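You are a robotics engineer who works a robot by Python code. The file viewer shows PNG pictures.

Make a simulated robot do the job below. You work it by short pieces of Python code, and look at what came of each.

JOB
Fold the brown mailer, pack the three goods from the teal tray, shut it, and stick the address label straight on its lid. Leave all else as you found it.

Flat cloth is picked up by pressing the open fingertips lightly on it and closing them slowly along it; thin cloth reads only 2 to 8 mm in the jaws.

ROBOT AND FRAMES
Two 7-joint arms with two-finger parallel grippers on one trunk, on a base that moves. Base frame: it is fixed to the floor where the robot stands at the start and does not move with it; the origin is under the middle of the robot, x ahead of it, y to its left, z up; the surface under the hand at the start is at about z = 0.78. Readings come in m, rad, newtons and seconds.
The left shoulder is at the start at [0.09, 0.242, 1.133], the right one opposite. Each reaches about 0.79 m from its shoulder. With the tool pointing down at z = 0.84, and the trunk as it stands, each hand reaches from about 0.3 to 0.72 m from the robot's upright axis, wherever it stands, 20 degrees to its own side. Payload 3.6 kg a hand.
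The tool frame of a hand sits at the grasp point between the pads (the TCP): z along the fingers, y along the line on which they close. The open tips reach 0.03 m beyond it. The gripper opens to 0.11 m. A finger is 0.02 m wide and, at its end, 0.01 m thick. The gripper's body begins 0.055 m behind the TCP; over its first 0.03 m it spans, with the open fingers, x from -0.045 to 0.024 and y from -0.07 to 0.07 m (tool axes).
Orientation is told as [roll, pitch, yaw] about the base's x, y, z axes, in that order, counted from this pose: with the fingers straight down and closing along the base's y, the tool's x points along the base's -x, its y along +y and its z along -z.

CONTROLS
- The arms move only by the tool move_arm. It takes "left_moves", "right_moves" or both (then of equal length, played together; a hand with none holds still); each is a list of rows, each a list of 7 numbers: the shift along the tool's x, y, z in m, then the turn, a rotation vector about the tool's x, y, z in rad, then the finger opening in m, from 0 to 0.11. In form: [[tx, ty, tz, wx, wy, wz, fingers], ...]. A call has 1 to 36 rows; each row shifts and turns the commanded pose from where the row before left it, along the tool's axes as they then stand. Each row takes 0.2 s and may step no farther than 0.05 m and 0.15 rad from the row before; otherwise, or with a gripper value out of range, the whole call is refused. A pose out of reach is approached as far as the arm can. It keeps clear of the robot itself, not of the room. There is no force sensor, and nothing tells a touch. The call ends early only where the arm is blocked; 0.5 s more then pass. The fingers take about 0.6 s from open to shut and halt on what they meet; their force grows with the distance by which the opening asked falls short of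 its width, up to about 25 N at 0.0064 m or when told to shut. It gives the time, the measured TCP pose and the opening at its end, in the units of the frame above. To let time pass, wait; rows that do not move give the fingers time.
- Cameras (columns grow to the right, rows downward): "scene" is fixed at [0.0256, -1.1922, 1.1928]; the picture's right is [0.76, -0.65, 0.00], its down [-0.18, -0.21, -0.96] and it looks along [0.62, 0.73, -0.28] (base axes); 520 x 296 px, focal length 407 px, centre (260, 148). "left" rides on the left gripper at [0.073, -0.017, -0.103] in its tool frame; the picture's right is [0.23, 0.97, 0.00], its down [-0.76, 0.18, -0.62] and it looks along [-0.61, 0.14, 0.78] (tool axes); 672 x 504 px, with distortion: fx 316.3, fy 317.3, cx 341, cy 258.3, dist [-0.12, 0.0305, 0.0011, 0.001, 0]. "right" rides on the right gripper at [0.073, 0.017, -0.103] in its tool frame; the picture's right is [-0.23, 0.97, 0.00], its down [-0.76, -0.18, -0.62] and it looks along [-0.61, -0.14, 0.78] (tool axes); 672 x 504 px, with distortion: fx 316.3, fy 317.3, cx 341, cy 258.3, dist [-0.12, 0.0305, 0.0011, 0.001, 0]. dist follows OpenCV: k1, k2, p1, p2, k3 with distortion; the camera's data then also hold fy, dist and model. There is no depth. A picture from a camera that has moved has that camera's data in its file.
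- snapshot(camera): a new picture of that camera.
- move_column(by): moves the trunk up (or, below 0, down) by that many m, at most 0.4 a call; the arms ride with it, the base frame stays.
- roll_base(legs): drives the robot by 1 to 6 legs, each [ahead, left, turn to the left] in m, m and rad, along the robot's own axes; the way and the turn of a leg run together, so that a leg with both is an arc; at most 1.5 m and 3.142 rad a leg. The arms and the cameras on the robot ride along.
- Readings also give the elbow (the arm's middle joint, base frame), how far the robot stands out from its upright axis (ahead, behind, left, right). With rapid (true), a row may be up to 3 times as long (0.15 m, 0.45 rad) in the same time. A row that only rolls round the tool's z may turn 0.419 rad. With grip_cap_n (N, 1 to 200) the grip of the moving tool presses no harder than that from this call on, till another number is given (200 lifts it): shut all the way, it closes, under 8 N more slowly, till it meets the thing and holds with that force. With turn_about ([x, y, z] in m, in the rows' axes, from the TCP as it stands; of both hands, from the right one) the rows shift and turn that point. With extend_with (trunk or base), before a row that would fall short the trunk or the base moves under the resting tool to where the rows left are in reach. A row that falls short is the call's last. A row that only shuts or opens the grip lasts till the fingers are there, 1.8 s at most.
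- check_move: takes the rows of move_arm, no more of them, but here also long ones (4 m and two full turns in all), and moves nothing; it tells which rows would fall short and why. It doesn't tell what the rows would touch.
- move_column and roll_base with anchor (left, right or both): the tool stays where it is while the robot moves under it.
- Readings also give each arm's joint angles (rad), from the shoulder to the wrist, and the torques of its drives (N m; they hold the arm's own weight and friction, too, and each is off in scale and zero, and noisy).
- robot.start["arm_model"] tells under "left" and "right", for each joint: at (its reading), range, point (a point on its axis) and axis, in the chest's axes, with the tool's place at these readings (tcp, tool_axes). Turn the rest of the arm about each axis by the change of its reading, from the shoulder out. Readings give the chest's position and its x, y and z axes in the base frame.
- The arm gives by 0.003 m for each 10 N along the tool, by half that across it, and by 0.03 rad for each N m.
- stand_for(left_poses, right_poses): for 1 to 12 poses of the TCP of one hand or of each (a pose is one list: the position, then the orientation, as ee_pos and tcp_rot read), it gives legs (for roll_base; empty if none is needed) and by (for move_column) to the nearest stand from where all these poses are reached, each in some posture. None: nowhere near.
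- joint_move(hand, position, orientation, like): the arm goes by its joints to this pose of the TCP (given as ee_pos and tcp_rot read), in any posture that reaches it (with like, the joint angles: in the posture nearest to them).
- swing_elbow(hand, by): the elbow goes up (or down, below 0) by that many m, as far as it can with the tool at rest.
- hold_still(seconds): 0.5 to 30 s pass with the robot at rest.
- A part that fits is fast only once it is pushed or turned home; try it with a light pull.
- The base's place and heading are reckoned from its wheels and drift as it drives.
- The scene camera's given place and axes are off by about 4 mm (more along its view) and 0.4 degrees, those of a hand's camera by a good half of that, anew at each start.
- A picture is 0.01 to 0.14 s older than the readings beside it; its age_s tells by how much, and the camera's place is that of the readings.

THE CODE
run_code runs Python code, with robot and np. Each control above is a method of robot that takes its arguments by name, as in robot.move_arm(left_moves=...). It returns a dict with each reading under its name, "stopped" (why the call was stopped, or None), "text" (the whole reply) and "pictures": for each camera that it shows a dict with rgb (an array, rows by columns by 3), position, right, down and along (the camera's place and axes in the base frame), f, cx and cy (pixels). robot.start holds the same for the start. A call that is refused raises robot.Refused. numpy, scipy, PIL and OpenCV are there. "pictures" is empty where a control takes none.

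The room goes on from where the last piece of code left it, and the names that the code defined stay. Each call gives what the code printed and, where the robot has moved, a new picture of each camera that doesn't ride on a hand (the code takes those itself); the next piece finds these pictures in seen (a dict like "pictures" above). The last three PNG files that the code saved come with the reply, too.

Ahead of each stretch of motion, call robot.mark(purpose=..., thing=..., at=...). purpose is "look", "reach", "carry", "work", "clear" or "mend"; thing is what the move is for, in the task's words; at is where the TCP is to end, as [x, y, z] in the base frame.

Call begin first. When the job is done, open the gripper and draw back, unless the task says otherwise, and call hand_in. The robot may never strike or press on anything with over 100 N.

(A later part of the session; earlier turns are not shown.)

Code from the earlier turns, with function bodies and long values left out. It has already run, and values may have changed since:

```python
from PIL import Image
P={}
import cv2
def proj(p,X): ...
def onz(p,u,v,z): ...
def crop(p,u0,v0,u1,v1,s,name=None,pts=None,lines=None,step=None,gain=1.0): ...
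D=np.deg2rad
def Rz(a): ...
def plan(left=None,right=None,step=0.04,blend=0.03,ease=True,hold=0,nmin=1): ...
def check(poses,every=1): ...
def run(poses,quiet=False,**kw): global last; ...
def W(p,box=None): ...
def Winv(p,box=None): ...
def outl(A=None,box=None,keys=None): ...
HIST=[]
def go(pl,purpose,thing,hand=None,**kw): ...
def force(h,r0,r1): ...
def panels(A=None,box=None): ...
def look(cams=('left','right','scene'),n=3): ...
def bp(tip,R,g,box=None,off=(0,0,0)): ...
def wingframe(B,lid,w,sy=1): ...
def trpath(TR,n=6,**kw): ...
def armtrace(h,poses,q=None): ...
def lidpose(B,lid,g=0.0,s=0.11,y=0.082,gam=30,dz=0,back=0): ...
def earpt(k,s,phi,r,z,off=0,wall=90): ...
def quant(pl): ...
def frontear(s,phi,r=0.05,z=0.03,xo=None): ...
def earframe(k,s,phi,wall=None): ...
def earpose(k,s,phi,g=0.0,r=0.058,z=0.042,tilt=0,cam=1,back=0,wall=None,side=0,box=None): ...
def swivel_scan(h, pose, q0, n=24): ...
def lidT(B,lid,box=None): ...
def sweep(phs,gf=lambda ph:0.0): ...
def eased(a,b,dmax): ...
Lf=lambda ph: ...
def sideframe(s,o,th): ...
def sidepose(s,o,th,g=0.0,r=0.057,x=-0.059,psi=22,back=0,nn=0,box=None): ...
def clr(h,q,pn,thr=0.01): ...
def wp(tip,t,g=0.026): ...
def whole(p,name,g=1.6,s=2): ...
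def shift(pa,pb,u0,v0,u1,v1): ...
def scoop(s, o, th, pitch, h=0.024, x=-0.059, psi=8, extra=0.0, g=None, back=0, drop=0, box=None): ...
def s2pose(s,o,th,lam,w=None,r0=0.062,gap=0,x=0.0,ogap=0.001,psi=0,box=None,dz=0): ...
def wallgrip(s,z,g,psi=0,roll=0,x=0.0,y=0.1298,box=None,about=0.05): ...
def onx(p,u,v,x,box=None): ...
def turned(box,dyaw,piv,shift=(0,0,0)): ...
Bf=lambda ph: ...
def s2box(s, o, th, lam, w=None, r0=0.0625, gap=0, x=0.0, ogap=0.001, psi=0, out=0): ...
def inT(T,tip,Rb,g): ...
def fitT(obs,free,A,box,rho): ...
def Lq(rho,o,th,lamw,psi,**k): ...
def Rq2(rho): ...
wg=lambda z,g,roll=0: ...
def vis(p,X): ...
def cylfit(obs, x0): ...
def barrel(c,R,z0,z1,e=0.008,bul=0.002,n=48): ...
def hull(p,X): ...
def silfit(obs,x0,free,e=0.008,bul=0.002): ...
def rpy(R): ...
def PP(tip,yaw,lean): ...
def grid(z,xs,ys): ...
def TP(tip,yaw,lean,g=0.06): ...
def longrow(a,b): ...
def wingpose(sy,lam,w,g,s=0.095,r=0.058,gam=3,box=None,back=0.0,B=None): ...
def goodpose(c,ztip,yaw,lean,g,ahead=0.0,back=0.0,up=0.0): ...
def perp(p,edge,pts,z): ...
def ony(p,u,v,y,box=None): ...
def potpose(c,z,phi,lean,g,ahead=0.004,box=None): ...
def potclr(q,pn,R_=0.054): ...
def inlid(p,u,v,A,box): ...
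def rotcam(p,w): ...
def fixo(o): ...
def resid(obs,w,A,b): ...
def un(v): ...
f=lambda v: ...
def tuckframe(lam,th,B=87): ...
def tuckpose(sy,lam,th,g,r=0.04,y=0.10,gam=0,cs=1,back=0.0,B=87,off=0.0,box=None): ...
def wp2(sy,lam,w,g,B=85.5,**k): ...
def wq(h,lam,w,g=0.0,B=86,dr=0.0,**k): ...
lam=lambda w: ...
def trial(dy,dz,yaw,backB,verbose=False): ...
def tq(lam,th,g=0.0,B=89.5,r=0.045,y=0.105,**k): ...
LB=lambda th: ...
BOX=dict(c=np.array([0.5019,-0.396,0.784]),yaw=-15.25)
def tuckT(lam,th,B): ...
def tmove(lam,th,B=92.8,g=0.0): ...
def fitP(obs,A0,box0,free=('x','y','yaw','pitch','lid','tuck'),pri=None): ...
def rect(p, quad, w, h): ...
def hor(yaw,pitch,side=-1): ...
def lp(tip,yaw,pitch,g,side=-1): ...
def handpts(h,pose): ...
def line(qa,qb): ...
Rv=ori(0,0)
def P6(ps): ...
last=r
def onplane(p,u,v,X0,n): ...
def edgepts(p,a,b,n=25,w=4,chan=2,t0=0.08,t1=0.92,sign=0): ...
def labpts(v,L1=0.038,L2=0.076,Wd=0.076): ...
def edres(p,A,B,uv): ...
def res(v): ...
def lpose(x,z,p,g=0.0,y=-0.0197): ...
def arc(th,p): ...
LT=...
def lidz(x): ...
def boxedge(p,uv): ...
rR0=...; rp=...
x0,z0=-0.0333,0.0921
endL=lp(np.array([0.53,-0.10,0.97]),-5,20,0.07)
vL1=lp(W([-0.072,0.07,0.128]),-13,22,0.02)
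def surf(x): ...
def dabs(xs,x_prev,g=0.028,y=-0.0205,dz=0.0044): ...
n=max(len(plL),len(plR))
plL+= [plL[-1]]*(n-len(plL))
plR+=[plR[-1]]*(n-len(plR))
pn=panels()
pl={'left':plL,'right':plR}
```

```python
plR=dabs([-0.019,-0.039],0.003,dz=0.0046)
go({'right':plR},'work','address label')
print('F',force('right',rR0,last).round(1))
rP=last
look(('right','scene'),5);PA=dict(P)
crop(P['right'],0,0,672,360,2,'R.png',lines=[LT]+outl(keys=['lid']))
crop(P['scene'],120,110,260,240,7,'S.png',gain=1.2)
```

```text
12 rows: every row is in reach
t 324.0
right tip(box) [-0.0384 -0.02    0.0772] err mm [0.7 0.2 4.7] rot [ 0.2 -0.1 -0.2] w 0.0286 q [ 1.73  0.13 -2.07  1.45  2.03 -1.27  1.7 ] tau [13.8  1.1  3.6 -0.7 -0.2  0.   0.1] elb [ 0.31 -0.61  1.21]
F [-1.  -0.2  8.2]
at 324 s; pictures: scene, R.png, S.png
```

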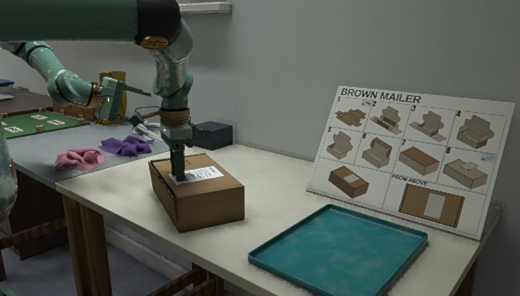

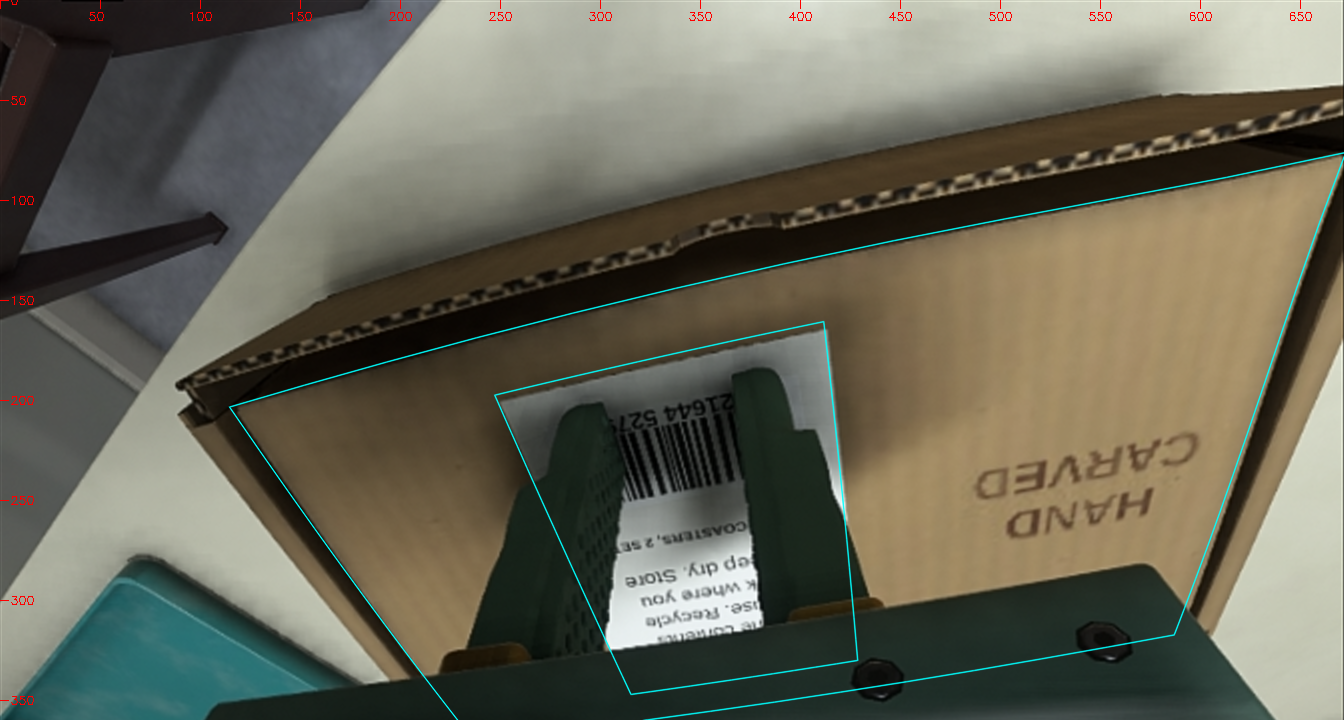

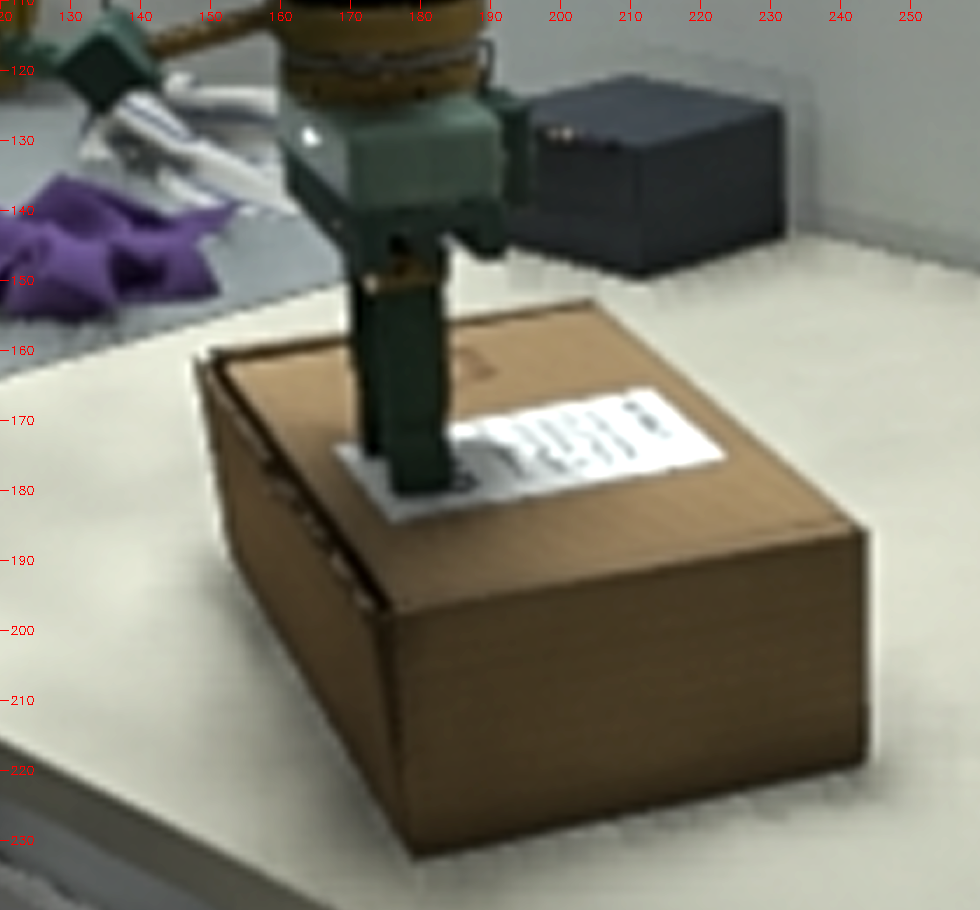

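```python
y_=-0.0205
plR=[rp(-0.039,0.0749,0.028,y_),rp(-0.0415,0.0748,0.028,y_),rp(-0.0440,0.0747,0.028,y_),rp(-0.0455,0.0747,0.028,y_)]
go({'right':plR},'work','address label')
print('F',force('right',rR0,last).round(1))
look(('right','scene'),5)
def gap(p):
    out=[]
    for x,z in ((-0.0535,0.0772),(-0.0695,0.0765)):
        a,b=proj(p,[W([x,-0.055,z]),W([x,0.015,z])]);uv=edgepts(p,a,b,20,w=6,chan=2 if x>-0.06 else 0)
        X=np.array([Winv(onz(p,*q,0.784+z)) for q in uv]);out.append((np.median(X[:,0]),-np.rad2deg(np.polyfit(X[:,1],X[:,0],1)[0])))
    return np.round(out,4).tolist(),round((out[0][0]-out[1][0])*1000,2)
print('before',gap(PA['right']));print('after',gap(P['right']))
crop(P['right'],0,0,672,360,2,'R.png',lines=[LT]+outl(keys=['lid']))
crop(P['scene'],120,110,260,240,7,'S.png',gain=1.2)
```

```text
4 rows: every row is in reach
t 325.1
right tip(box) [-0.0425 -0.0192  0.0759] err mm [3.  0.5 1.2] rot [ 0.1 -0.4  0. ] w 0.0283 q [ 1.74  0.13 -2.08  1.48  2.01 -1.26  1.72] tau [13.1  0.8  4.2  0.7  0.6  0.1  0.2] elb [ 0.31 -0.62  1.22]
F [ 3.1 -1.   5.5]
before ([[-0.0532, 0.0111], [-0.0685, 0.1158]], np.float64(15.3))
after ([[-0.0556, -0.8867], [-0.071, 0.0629]], np.float64(15.37))
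at 325 s; pictures: scene, R.png, S.png
```

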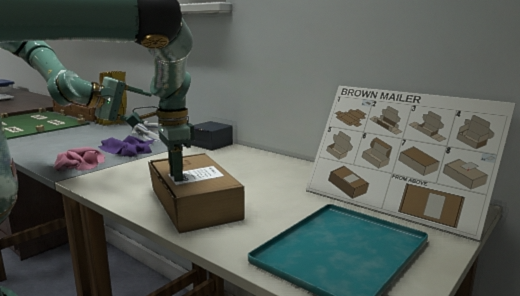

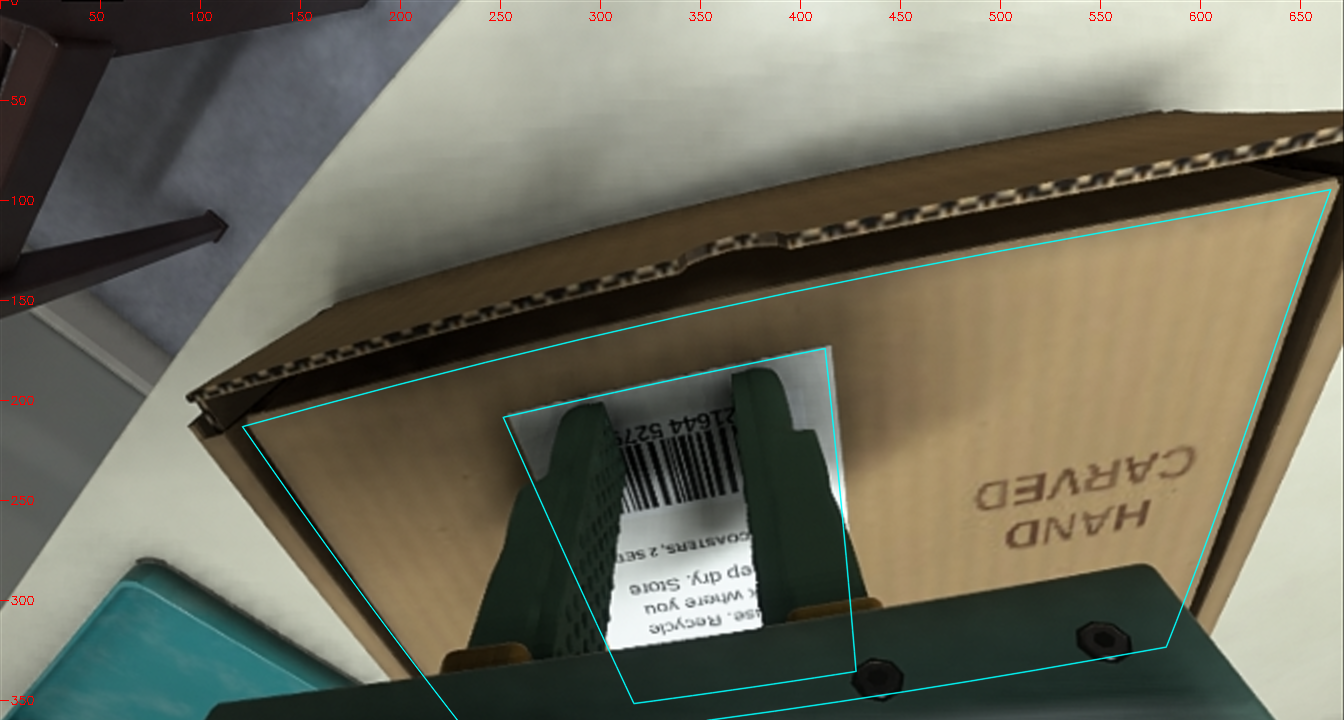

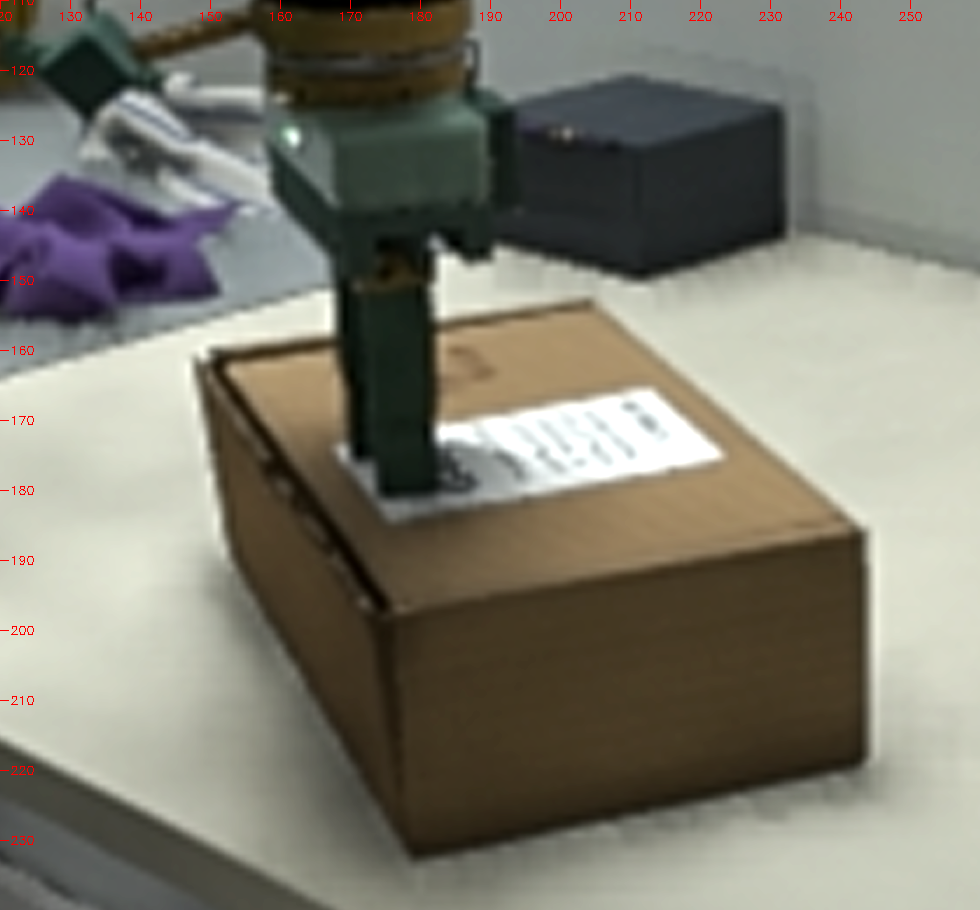

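```python
pl=plan(right=[rp(-0.0445,0.10,0.028,y_),bp((-0.025,-0.03,0.245),Rv,0.08)],step=0.035,blend=0.02)
go(pl,'clear','brown mailer')
look(('right','scene','left'),5)
pr=P['right']
crop(pr,60,0,620,330,2.4,'R.png')
crop(P['scene'],0,0,520,296,2.4,'S.png',gain=1.2)
# rectified top view of the lid
xs=np.arange(0.11,-0.11,-0.00025);ys=np.arange(0.16,-0.16,-0.00025);XX,YY=np.meshgrid(xs,ys,indexing='ij')
Pw=np.stack([XX.ravel(),YY.ravel(),0.0787+0.03*np.clip(XX.ravel(),-0.07,0.07)],-1)@Rz(BOX['yaw']).T+BOX['c']
uv=proj(pr,Pw).astype(np.float32)
Image.fromarray(cv2.remap(pr['rgb'],uv[:,0].reshape(XX.shape),uv[:,1].reshape(XX.shape),cv2.INTER_CUBIC)).save('T.png')
```

```text
7 rows: every row is in reach
t 327.0
right tip(box) [-0.0256 -0.0283  0.246 ] err mm [-0.4  1.7  1. ] rot [ 0.2 -0.4 -0. ] w 0.08 q [ 2.08  0.2  -1.96  1.52  2.42 -1.54  1.69] tau [15.6  1.5  5.9 -2.1  0.1 -0.1  0. ] elb [ 0.29 -0.63  1.32]
at 327 s; pictures: scene, R.png, S.png, T.png
```

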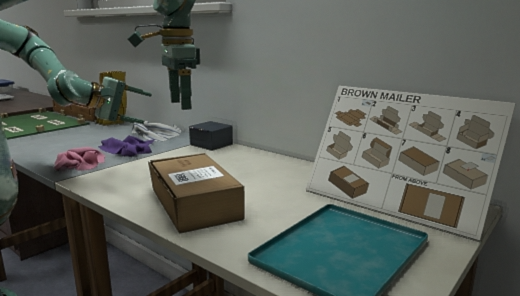

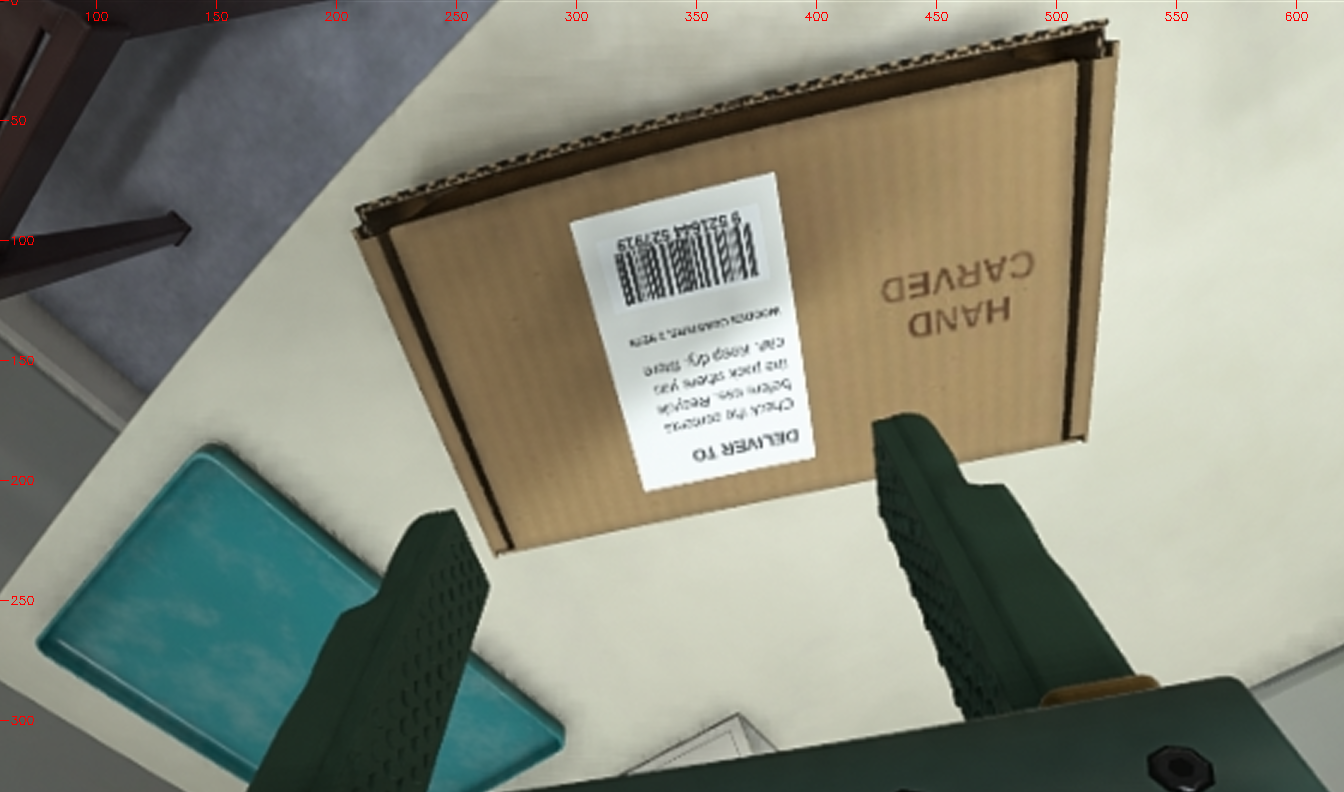

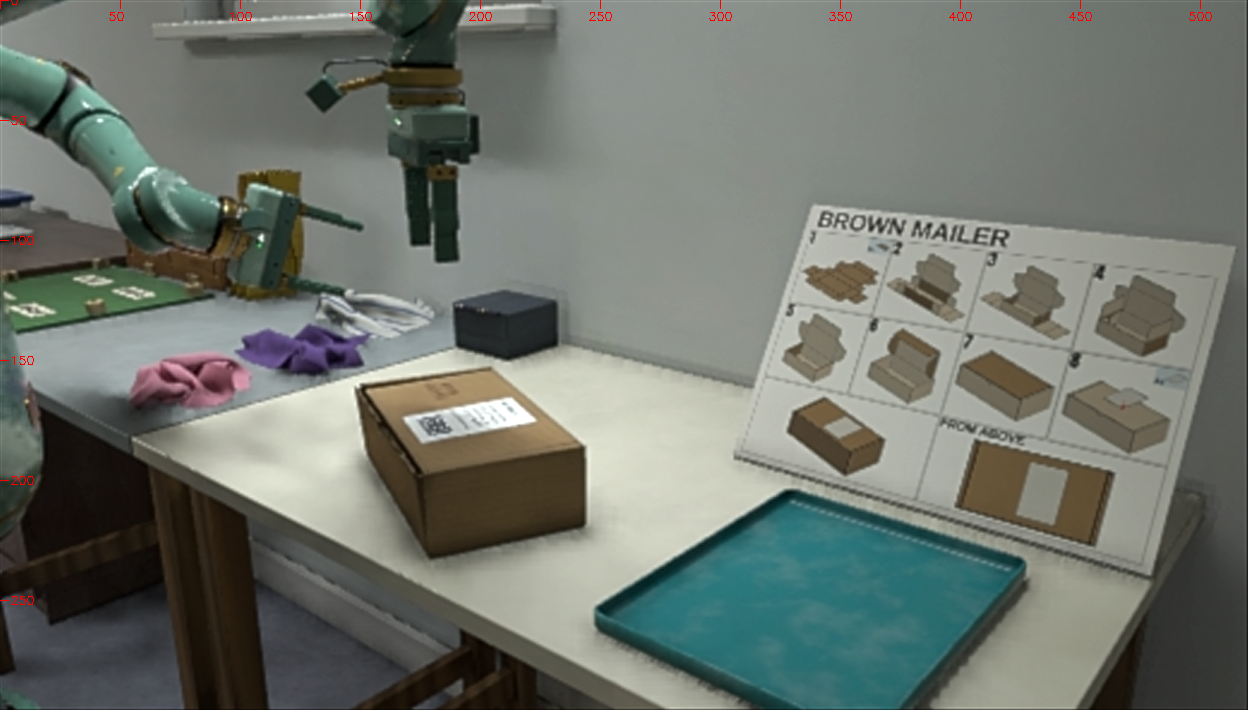

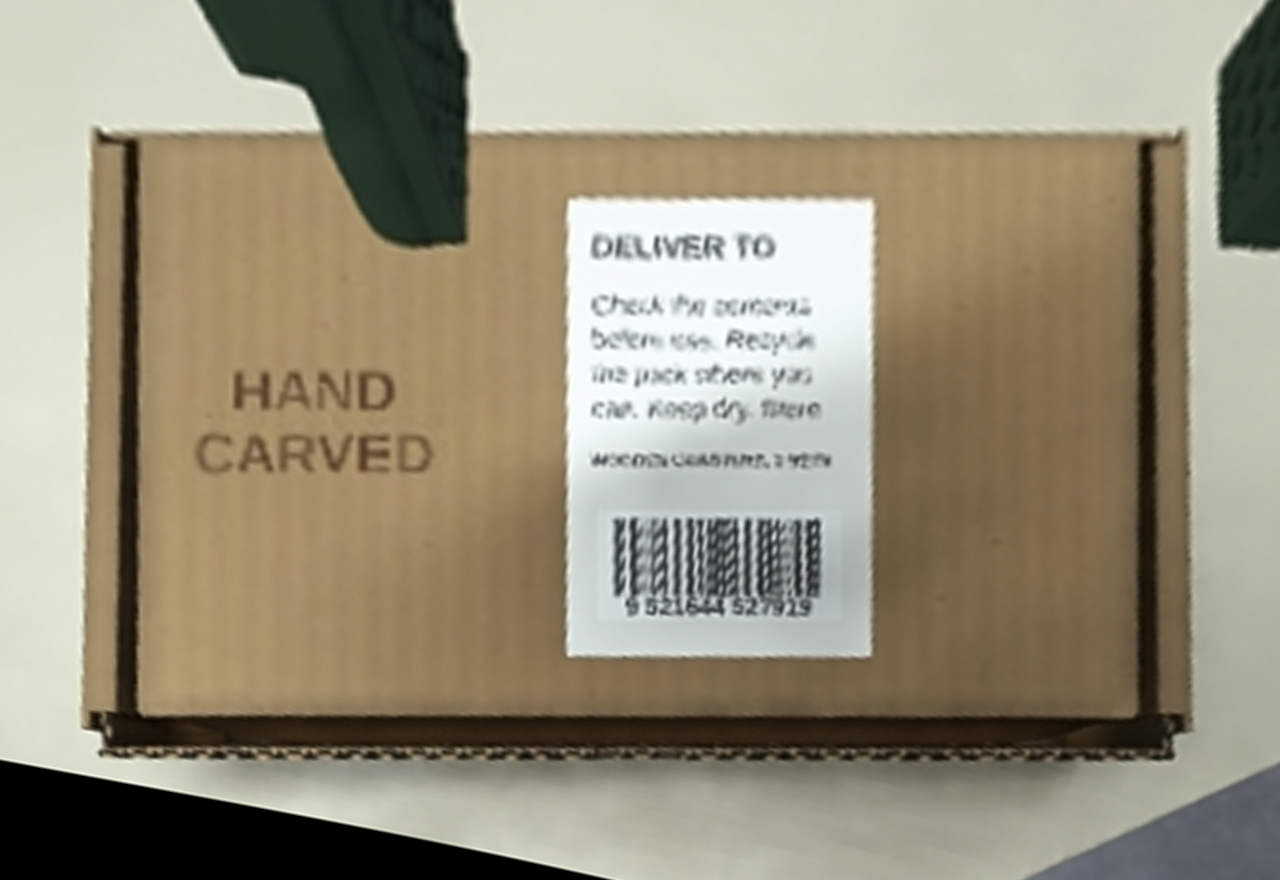

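```python
idx=[i for i,h in enumerate(HIST) if 'scene' in h];print(len(HIST),len(idx))
sel=[idx[int(k)] for k in np.linspace(len(idx)*0.25,len(idx)-1,30)]
tiles=[]
for i in sel:
    im=crop(HIST[i]['scene'],135,140,255,250,2.4,gain=1.5,step=500);cv2.putText(im,str(i),(4,16),0,0.6,(255,0,0),2);tiles.append(im)
Image.fromarray(np.vstack([np.hstack(tiles[r*6:(r+1)*6]) for r in range(5)])).save('H.png')
```

```text
118 88
at 327 s; pictures: H.png
```

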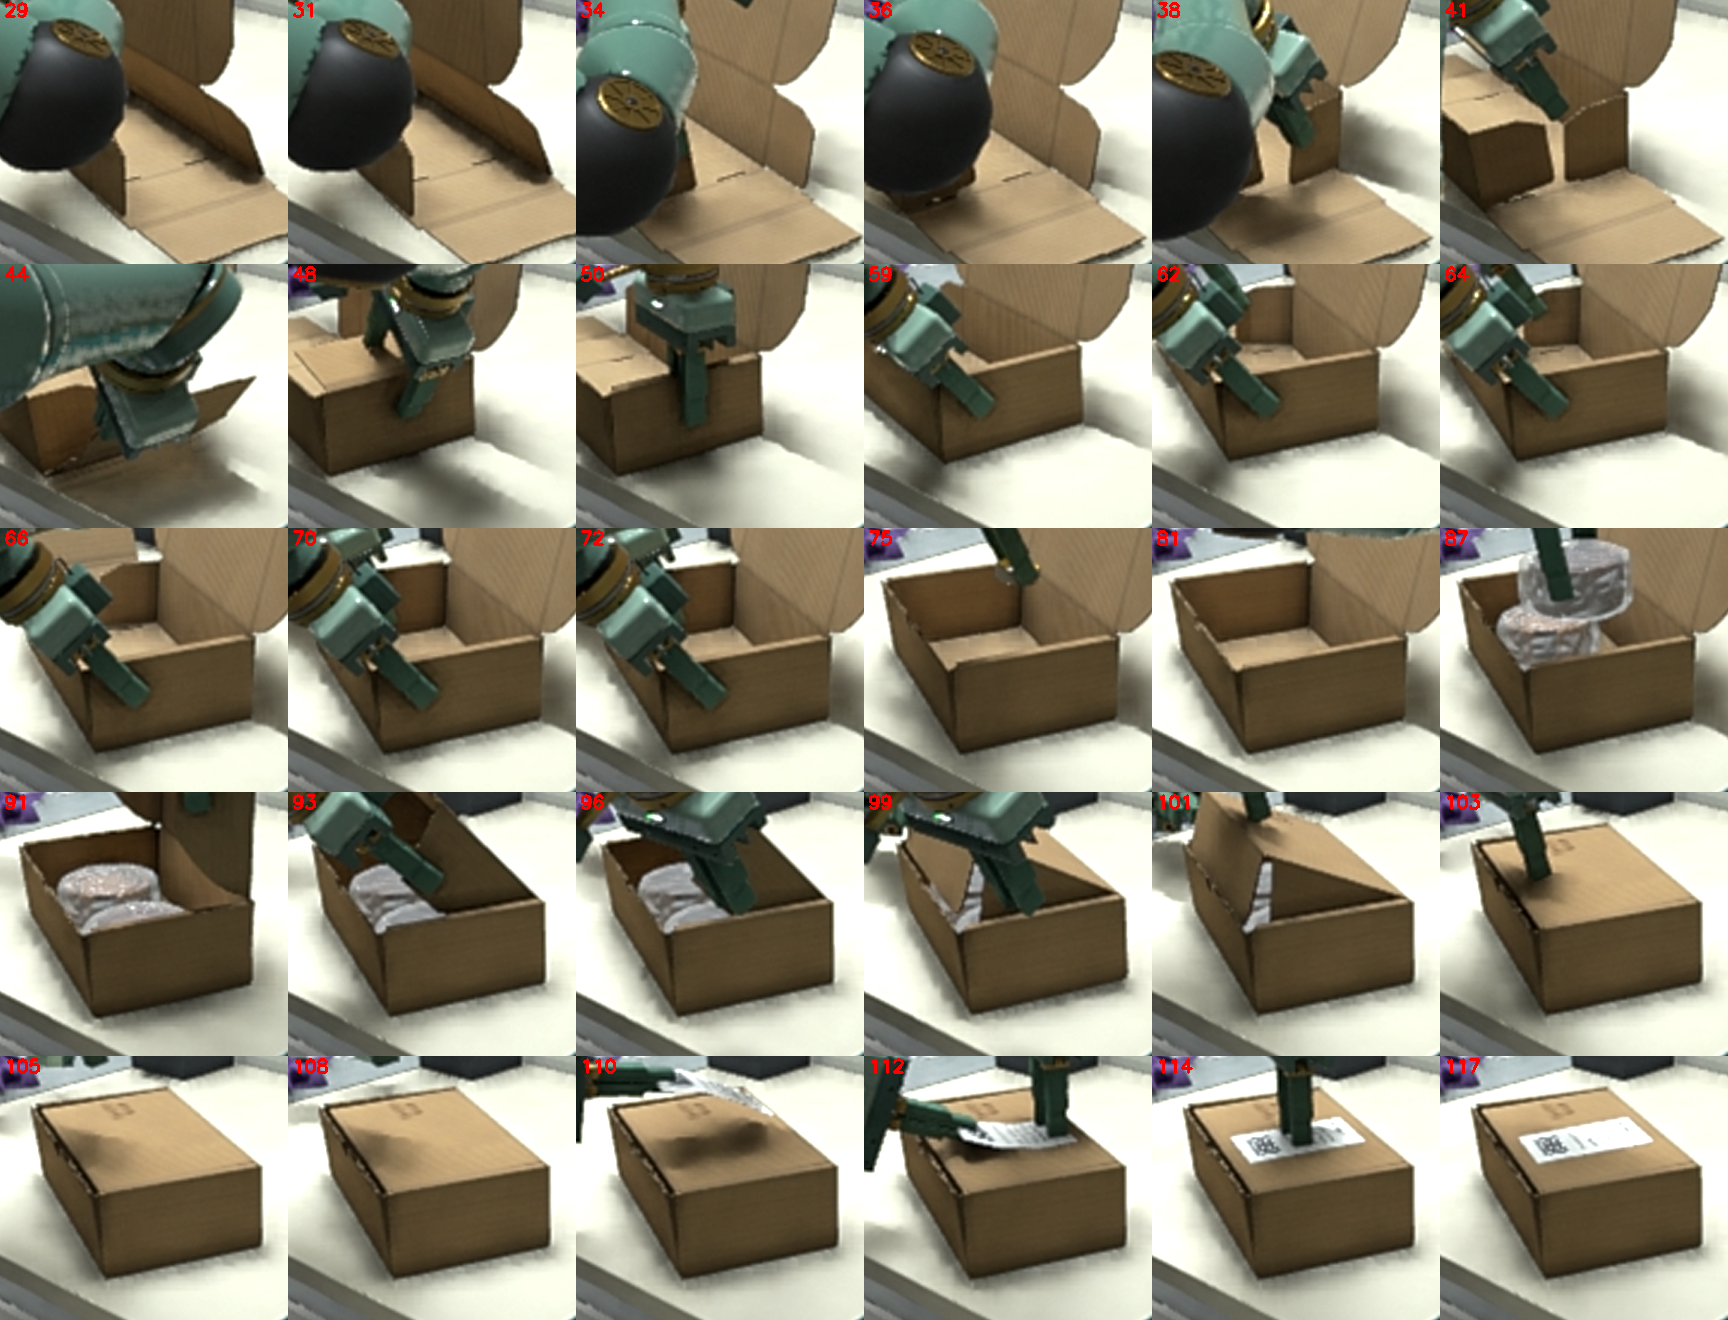

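```python
pr=P['right']
def lz(x): return 0.0787+0.03*np.clip(x,-0.07,0.07)
def meas_edge(A,B,chan,n=30):
    a,b=proj(pr,[W([*A,lz(A[0])]),W([*B,lz(B[0])])]);uv=edgepts(pr,a,b,n,w=3,chan=chan)
    X=np.array([Winv(onz(pr,*q,0.784+0.0787)) for q in uv]);X=np.array([Winv(onz(pr,*q,0.784+lz(x[0]))) for q,x in zip(uv,X)])
    if abs(A[0]-B[0])>abs(A[1]-B[1]): return round(np.rad2deg(np.polyfit(X[:,0],X[:,1],1)[0]),2),round(X[:,1].mean(),4)
    return round(-np.rad2deg(np.polyfit(X[:,1],X[:,0],1)[0]),2),round(X[:,0].mean(),4)
print('label near',meas_edge((-0.054,-0.058),(-0.054,0.018),2),'far',meas_edge((0.06,-0.058),(0.06,0.018),2),'left',meas_edge((-0.054,0.018),(0.06,0.018),2),'right',meas_edge((-0.054,-0.058),(0.06,-0.058),2))
print('lid front',meas_edge((-0.069,-0.12),(-0.069,0.12),0),'back',meas_edge((0.077,-0.12),(0.077,0.035),2))
s0=robot.start['pictures']['scene']['rgb'];s1=P['scene']['rgb']
im=np.vstack([s0,s1]).astype(np.uint8)
Image.fromarray(cv2.resize(im,None,fx=2.2,fy=2.2,interpolation=cv2.INTER_CUBIC)).save('S.png')
print(last['left_gripper_width'],last['right_gripper_width'])
```

```text
label near (np.float64(-0.16), np.float64(-0.0541)) far (np.float64(-0.08), np.float64(0.0603)) left (np.float64(-0.15), np.float64(0.0183)) right (np.float64(-0.25), np.float64(-0.058))
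lid front (np.float64(-0.05), np.float64(-0.0686)) back (np.float64(-0.06), np.float64(0.077))
0.0705 0.08
at 327 s; pictures: S.png
```

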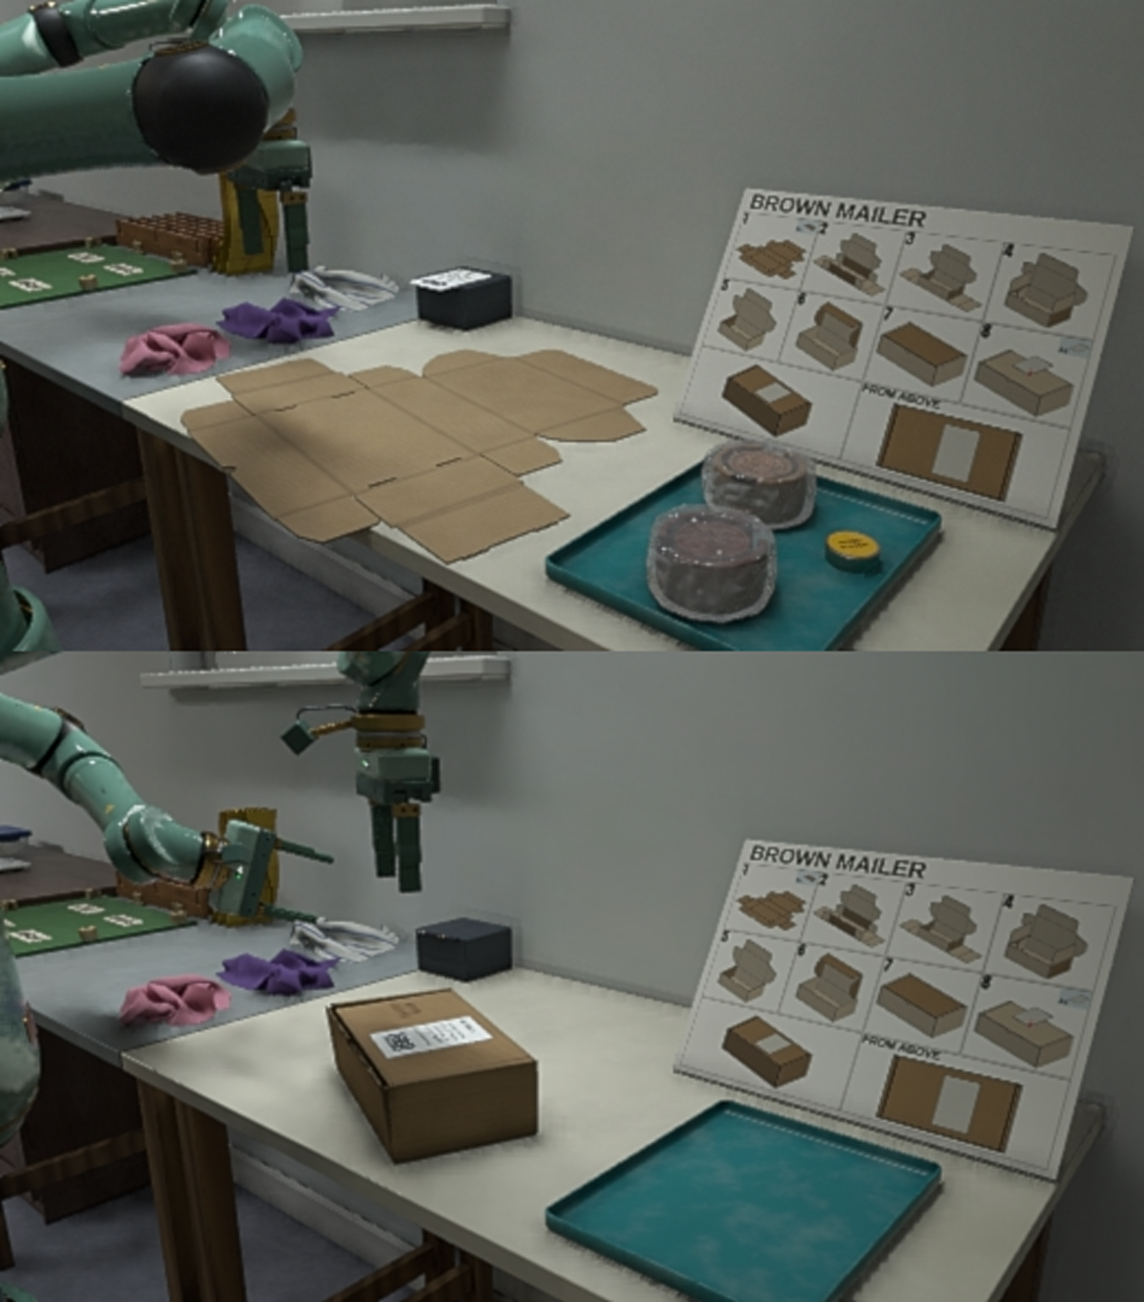

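Request:
hand_in()

```text
Handed in.
```

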